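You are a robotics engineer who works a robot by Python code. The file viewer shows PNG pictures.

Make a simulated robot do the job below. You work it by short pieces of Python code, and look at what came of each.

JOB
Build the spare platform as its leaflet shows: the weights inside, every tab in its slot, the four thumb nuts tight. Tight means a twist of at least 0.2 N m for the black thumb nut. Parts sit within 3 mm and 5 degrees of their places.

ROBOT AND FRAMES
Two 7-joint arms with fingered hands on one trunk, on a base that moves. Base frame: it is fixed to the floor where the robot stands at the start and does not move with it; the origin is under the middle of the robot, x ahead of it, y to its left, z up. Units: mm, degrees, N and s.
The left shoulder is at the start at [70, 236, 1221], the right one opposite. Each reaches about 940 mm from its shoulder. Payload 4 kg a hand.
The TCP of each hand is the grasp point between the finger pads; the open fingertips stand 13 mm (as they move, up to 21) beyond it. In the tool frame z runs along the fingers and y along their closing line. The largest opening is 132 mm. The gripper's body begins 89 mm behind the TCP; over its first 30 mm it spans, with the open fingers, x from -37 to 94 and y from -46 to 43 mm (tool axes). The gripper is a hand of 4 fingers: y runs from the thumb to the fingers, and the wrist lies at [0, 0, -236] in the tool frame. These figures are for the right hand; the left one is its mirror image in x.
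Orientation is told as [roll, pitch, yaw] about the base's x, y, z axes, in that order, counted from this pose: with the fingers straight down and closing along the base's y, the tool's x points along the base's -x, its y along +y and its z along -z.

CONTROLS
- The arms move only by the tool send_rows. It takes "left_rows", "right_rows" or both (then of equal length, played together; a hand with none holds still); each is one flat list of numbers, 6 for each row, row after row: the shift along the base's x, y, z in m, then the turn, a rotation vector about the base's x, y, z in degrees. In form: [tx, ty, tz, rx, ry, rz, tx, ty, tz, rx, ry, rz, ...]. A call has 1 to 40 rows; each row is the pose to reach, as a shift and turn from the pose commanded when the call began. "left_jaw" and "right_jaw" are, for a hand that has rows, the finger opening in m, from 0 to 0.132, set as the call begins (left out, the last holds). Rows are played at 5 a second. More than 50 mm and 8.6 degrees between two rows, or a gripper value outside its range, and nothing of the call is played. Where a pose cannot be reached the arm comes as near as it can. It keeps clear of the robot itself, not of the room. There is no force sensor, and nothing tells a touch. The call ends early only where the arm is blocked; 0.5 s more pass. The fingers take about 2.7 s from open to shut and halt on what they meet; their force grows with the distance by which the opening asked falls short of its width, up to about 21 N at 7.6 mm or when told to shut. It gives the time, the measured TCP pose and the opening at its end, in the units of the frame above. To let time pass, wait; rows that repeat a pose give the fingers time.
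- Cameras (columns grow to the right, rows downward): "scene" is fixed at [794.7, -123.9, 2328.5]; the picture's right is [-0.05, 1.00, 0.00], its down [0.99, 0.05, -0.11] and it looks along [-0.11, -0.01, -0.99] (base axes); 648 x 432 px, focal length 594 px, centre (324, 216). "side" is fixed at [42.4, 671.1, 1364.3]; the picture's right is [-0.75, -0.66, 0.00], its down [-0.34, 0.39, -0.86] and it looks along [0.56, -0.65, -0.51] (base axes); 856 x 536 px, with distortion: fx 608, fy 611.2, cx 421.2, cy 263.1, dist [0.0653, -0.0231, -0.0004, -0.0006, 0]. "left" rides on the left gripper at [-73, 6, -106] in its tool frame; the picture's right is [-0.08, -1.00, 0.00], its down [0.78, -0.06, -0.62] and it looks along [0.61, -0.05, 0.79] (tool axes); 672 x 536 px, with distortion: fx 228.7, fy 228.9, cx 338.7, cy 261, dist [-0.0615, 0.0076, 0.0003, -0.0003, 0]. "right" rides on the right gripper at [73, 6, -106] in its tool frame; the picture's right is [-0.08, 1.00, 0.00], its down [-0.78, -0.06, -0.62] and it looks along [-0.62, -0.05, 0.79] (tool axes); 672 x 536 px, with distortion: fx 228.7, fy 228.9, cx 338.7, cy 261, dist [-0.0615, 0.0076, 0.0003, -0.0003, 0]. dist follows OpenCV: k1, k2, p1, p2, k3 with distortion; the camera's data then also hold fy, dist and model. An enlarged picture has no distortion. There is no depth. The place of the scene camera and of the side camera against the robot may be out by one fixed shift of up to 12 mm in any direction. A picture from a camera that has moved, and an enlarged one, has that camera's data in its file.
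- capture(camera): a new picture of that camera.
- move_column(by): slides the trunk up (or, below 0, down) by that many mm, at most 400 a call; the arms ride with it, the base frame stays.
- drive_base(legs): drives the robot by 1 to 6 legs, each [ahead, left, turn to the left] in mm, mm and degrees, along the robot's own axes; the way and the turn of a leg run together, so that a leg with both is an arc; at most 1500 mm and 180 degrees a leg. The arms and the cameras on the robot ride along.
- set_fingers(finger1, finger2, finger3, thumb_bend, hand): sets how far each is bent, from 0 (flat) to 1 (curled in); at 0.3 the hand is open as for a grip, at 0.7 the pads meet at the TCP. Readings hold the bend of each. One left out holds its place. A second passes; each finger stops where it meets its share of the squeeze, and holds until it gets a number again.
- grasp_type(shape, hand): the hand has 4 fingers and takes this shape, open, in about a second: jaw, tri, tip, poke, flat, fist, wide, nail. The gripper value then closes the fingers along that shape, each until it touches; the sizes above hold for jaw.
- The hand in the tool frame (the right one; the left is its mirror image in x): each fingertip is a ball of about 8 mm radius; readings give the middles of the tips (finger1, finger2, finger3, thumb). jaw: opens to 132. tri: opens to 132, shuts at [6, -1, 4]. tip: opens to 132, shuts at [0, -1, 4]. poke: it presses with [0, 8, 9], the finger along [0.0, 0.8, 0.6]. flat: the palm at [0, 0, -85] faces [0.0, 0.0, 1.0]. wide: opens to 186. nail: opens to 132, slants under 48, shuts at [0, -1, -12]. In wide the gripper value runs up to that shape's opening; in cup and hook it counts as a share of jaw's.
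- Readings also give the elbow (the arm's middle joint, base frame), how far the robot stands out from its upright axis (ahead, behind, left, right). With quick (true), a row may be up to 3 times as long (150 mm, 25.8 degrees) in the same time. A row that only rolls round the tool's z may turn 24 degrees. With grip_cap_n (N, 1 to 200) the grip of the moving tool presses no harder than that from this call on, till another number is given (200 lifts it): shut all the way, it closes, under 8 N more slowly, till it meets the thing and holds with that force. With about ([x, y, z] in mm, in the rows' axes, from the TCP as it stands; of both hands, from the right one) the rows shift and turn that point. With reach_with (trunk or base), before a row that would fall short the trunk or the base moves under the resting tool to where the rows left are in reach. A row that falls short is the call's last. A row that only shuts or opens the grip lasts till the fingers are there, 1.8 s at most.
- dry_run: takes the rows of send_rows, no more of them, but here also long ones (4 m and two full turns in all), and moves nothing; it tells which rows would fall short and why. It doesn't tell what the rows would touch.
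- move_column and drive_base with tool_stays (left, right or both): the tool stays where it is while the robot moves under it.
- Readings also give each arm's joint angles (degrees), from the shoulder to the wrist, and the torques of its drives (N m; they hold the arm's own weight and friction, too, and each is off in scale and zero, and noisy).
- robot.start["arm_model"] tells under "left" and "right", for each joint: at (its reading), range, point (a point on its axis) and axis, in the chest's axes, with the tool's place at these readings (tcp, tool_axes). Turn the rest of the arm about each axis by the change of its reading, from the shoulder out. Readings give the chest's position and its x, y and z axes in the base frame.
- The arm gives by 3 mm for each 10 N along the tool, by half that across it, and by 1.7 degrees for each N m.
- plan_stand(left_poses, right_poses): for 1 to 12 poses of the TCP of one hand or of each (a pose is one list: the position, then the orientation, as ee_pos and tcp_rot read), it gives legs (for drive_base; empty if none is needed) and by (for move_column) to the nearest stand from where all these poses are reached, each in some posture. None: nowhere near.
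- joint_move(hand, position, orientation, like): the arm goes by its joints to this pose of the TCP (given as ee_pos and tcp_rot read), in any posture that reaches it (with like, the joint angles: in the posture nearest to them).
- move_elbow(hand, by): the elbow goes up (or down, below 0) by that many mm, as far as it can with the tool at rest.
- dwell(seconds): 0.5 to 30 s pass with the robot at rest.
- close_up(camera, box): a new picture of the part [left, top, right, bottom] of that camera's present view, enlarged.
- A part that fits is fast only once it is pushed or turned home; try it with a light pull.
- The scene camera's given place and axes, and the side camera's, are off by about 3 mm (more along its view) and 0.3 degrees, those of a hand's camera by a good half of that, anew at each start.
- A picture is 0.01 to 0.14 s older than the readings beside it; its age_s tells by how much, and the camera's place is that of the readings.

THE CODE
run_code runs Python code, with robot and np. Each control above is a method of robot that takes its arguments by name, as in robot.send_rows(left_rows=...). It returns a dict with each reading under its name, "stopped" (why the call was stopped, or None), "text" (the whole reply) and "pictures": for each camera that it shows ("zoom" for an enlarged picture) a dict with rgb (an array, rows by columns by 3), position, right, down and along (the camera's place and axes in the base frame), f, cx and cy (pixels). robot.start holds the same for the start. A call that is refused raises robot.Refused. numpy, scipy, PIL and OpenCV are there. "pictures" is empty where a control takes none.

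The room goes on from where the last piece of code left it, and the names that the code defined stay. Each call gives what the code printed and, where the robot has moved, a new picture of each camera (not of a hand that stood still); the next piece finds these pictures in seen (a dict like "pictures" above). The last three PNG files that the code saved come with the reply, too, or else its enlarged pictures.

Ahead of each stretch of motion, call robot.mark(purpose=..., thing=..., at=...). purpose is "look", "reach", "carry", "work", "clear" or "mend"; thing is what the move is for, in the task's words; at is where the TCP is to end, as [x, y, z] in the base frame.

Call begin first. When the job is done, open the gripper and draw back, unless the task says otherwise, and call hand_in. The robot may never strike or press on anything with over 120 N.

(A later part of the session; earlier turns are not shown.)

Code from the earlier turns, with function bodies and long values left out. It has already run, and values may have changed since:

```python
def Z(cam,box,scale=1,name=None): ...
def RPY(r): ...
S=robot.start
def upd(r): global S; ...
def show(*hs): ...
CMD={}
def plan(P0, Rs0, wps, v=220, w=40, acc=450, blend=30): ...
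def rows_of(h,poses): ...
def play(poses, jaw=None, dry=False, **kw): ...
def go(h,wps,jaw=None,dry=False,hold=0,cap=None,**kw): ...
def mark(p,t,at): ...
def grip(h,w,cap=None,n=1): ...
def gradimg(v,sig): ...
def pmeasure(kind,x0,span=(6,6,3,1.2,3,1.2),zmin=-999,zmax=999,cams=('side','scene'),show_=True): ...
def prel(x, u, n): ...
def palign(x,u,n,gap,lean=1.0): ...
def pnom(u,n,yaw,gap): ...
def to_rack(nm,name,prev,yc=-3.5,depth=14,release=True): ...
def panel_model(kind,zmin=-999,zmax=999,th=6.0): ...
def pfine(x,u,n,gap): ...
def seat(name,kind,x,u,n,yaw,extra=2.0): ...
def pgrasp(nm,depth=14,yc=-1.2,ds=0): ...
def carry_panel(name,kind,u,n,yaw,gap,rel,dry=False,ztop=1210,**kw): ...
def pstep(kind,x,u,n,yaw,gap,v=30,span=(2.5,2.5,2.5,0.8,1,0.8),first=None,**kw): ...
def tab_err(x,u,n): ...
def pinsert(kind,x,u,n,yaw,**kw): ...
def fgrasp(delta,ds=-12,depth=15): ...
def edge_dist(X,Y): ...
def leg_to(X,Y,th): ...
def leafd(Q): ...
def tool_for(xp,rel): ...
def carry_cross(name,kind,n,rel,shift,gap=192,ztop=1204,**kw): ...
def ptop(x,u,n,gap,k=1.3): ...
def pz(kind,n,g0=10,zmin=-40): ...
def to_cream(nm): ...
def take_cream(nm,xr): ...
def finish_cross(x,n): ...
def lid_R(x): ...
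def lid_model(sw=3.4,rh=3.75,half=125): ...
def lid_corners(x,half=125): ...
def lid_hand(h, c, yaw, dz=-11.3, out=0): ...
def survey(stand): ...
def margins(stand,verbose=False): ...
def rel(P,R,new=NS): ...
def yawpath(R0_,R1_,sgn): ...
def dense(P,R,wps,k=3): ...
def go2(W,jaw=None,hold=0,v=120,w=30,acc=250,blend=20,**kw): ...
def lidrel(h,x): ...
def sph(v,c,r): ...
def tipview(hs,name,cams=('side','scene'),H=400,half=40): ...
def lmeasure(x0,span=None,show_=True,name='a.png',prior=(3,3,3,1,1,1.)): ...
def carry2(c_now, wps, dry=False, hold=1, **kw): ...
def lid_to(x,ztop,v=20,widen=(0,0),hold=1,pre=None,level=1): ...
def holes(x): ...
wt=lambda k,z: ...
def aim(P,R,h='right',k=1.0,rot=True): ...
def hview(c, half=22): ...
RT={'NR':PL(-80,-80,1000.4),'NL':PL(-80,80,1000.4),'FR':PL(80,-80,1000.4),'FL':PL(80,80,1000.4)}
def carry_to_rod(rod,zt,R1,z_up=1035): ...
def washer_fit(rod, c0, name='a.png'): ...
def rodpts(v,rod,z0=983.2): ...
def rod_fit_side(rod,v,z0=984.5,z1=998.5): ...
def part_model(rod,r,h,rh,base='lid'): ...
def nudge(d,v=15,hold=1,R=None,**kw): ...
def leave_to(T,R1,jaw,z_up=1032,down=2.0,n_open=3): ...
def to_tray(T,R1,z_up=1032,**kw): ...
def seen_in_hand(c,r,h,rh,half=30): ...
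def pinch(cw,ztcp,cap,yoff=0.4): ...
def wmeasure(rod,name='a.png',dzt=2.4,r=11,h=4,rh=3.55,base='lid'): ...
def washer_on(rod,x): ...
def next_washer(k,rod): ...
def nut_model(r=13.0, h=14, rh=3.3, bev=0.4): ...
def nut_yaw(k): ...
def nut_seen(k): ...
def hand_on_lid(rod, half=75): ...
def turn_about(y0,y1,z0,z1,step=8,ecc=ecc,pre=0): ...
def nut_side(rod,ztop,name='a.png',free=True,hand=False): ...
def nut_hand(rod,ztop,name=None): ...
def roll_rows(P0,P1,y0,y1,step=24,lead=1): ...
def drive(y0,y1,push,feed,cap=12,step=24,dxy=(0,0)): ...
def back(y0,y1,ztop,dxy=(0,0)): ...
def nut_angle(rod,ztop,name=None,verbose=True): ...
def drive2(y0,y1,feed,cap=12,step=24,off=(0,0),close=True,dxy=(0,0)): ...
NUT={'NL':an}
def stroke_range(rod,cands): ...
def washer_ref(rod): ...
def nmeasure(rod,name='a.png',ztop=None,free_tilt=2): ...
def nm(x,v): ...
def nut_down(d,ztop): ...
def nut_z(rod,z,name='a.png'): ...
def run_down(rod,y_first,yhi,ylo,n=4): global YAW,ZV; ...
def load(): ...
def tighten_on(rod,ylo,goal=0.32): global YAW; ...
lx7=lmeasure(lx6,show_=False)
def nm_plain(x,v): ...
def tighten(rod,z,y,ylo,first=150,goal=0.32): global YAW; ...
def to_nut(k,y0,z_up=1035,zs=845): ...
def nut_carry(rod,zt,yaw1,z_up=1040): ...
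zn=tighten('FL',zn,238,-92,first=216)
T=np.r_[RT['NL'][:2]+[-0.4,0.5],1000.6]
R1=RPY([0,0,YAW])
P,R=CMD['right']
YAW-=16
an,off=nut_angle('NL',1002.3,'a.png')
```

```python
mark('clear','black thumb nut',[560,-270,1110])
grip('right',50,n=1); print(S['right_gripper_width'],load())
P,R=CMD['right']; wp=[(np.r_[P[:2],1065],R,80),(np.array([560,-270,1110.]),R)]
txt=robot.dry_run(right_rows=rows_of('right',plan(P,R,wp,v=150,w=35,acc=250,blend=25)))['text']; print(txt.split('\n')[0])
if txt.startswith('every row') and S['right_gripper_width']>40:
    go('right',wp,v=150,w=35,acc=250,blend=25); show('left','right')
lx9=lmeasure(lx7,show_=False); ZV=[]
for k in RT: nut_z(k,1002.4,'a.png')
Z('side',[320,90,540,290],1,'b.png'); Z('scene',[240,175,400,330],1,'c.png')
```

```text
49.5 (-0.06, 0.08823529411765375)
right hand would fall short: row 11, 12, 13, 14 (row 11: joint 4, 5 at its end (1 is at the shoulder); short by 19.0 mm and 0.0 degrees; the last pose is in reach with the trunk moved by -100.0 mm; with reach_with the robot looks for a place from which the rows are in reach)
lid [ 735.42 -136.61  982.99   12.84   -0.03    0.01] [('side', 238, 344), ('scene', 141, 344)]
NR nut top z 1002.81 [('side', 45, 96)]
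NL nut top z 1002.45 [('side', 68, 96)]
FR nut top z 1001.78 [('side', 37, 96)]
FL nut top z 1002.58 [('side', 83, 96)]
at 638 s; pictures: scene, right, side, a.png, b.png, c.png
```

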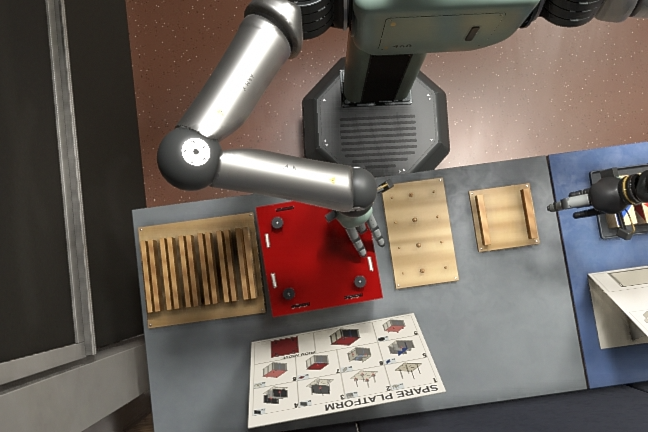

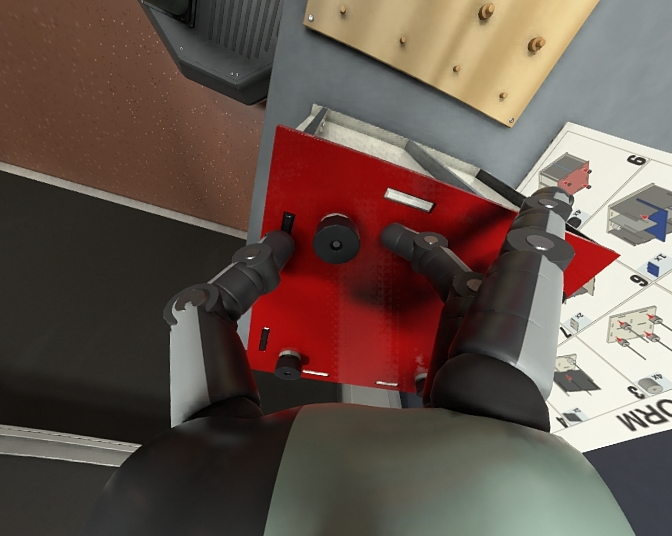

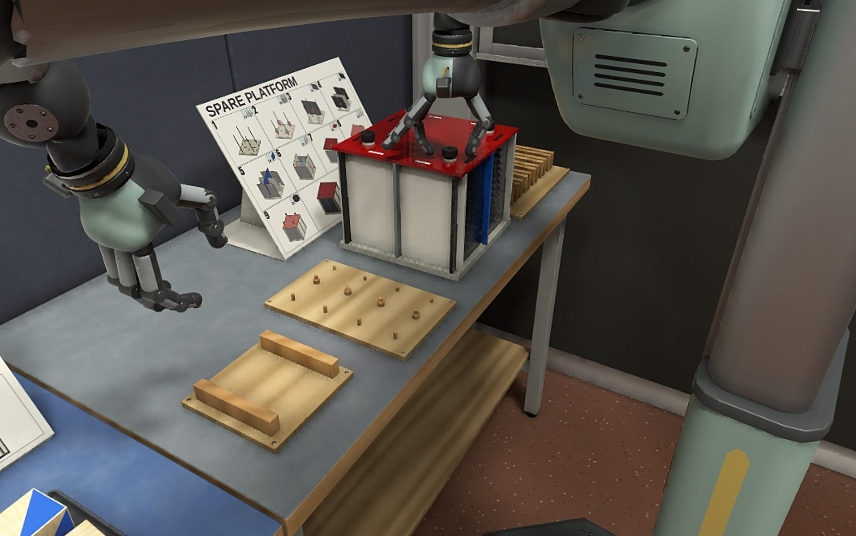

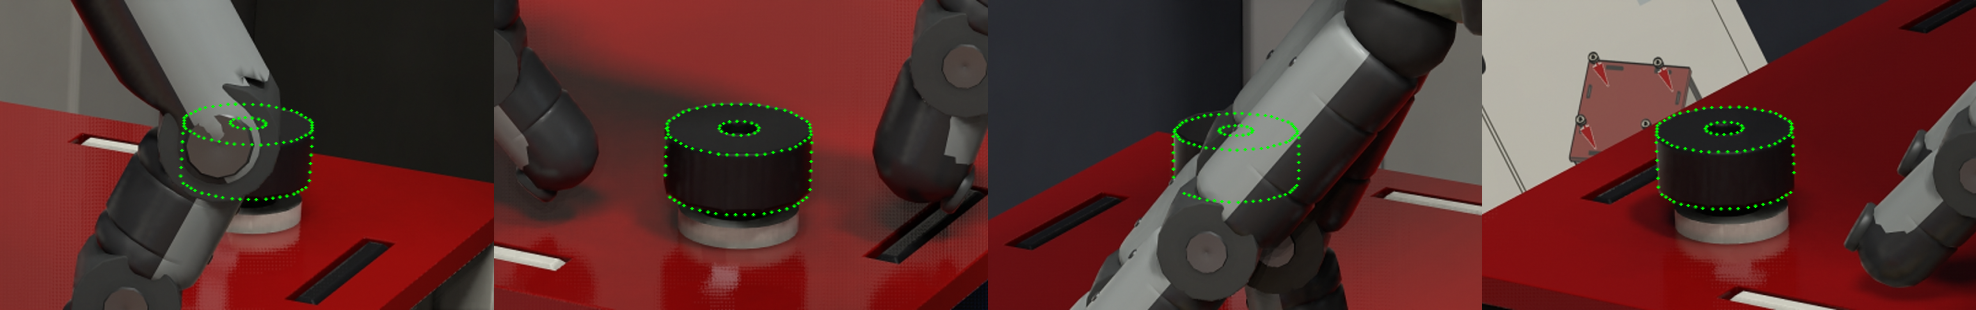

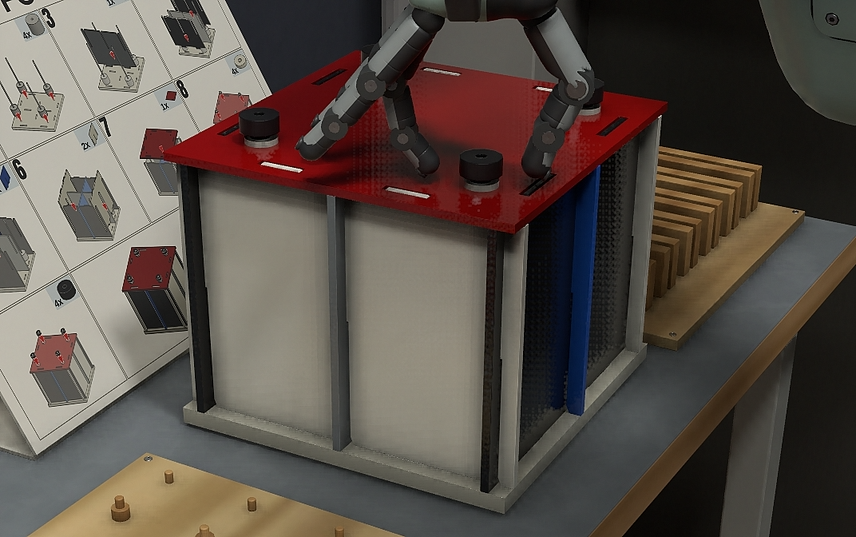

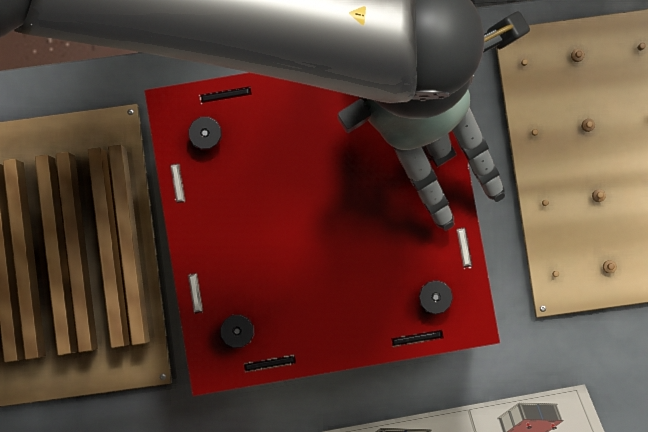

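```python
mark('clear','black thumb nut',[590,110,1110])
P,R=CMD['right']; wp=[(np.r_[P[:2],1065],R,80),(np.array([590,110,1110.]),RPY([0,0,-35]))]
txt=robot.dry_run(right_rows=rows_of('right',plan(P,R,wp,v=150,w=35,acc=250,blend=25)))['text']; print(txt.split('\n')[0])
if txt.startswith('every row'):
    go('right',wp,v=150,w=35,acc=250,blend=25); show('left','right')
lx9=lmeasure(lx7,show_=False); ZV=[]
for k in RT: nut_z(k,1002.4,'a.png')
Z('side',[320,90,540,290],1,'b.png'); Z('scene',[240,175,400,330],1,'c.png')
```

```text
every row is in reach
t 641.3 stopped None base [220.1, 36.4, 6.2] chest [222.3, 40.7, 1345.4]
  left [601.1, 409.8, 1010.3] [-26.9, -0.9, 12.8] w 60.5 q [105.9, 83.8, -116.4, 117.7, -61.4, 16.4, -138.4] elb [292.6, 624.0, 1347.2] 
    tips [[-23.0, 28.6, 5.5], [0.0, 41.6, 4.5], [23.1, 30.0, 5.4], [0.1, -42.5, 3.9]] [0.57, 0.5, 0.57, 0.5]
  right [588.8, 110.6, 1111.8] [-0.3, 0.1, -35.0] w 49.5 q [117.0, 7.0, -101.3, 116.5, -70.8, 20.7, 151.4] elb [624.1, -168.3, 1499.0] 
    tips [[22.9, 101.6, -12.3], [0.0, 31.9, 4.9], [-23.2, 98.7, -9.4], [0.1, -35.0, 3.0]] [0.01, 0.55, 0.04, 0.55]
lid [ 735.4  -136.5   983.     12.82   -0.03    0.01] [('side', 230, 344), ('scene', 145, 344)]
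NR nut top z 1002.78 [('side', 84, 96)]
NL nut top z 1002.61 [('side', 80, 96)]
FR nut top z 1002.6 [('side', 51, 96)]
FL nut top z 1002.56 [('side', 84, 96)]
at 641 s; pictures: scene, right, side, a.png, b.png, c.png
```

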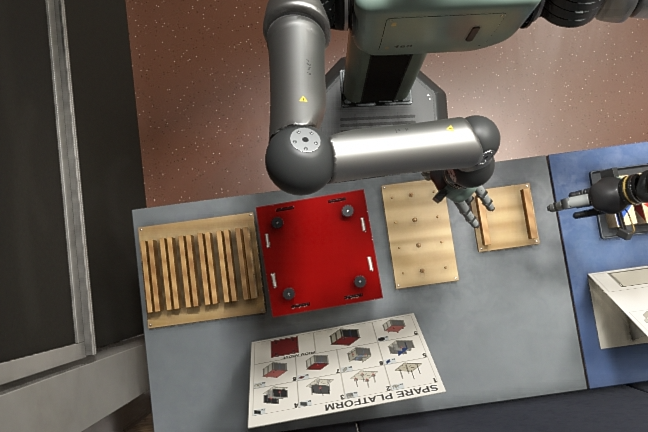

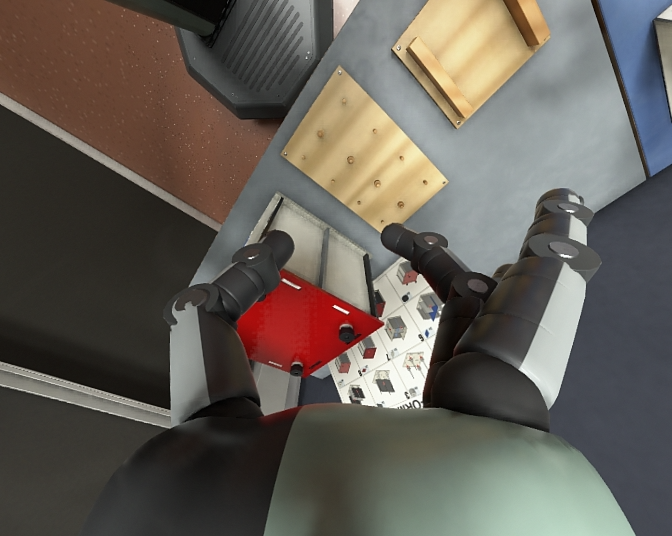

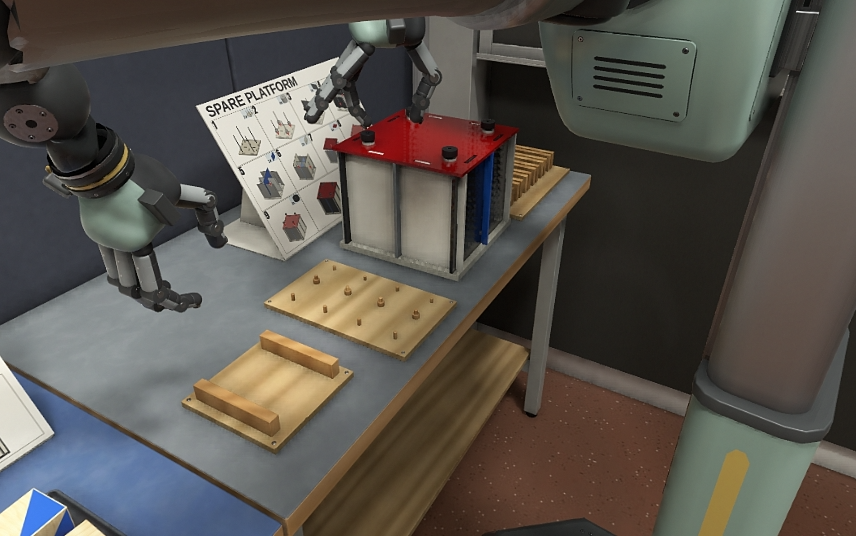

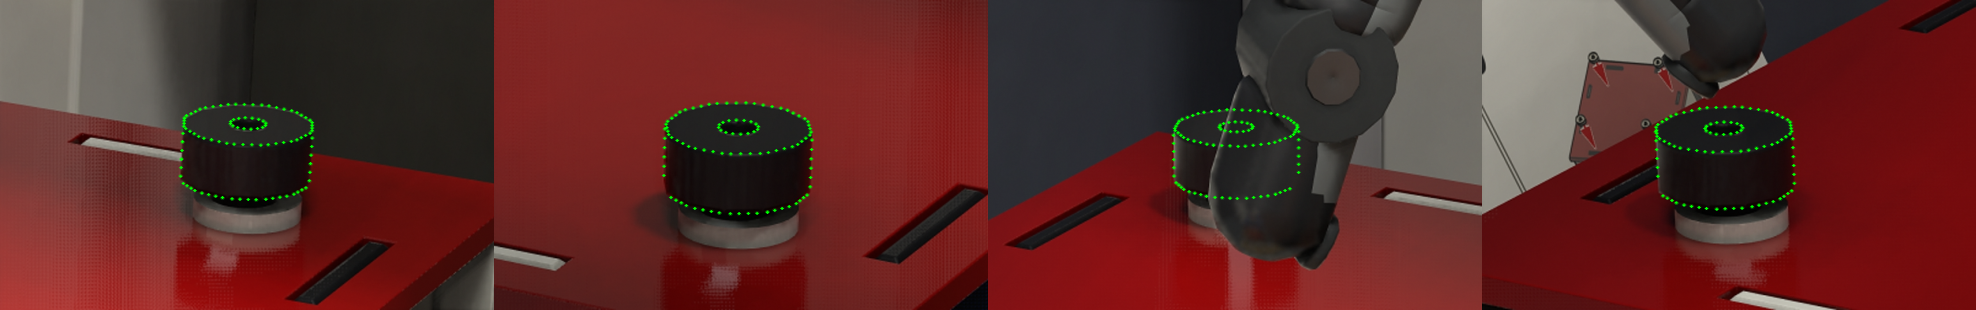

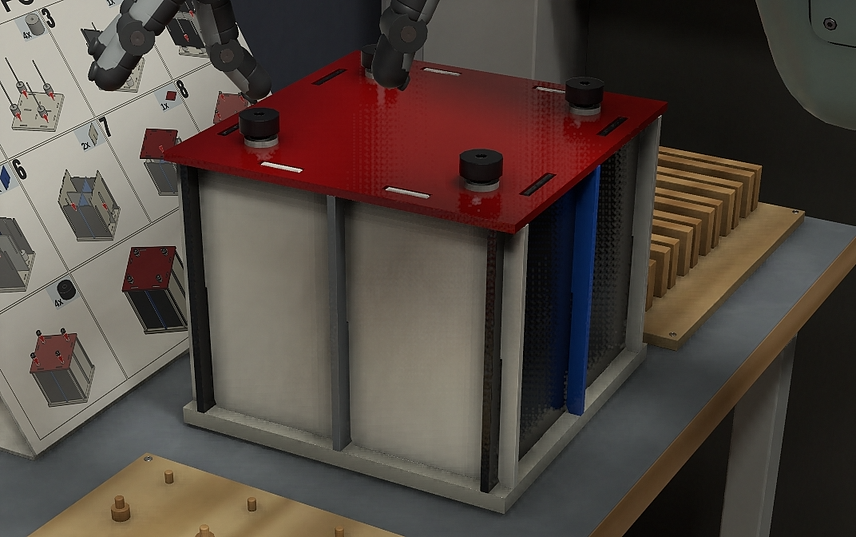

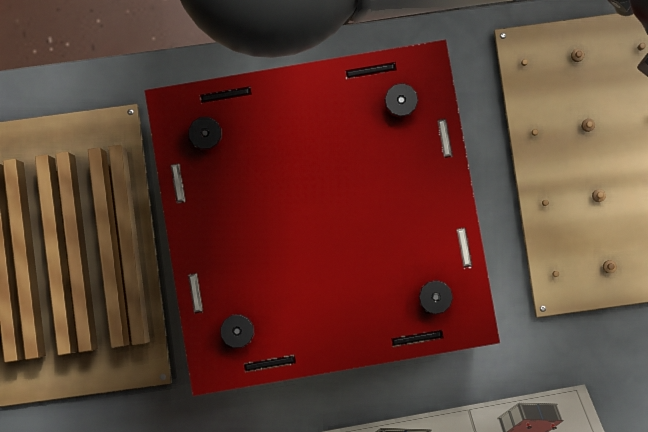

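Request:
hand_in()

```text
Handed in.
```

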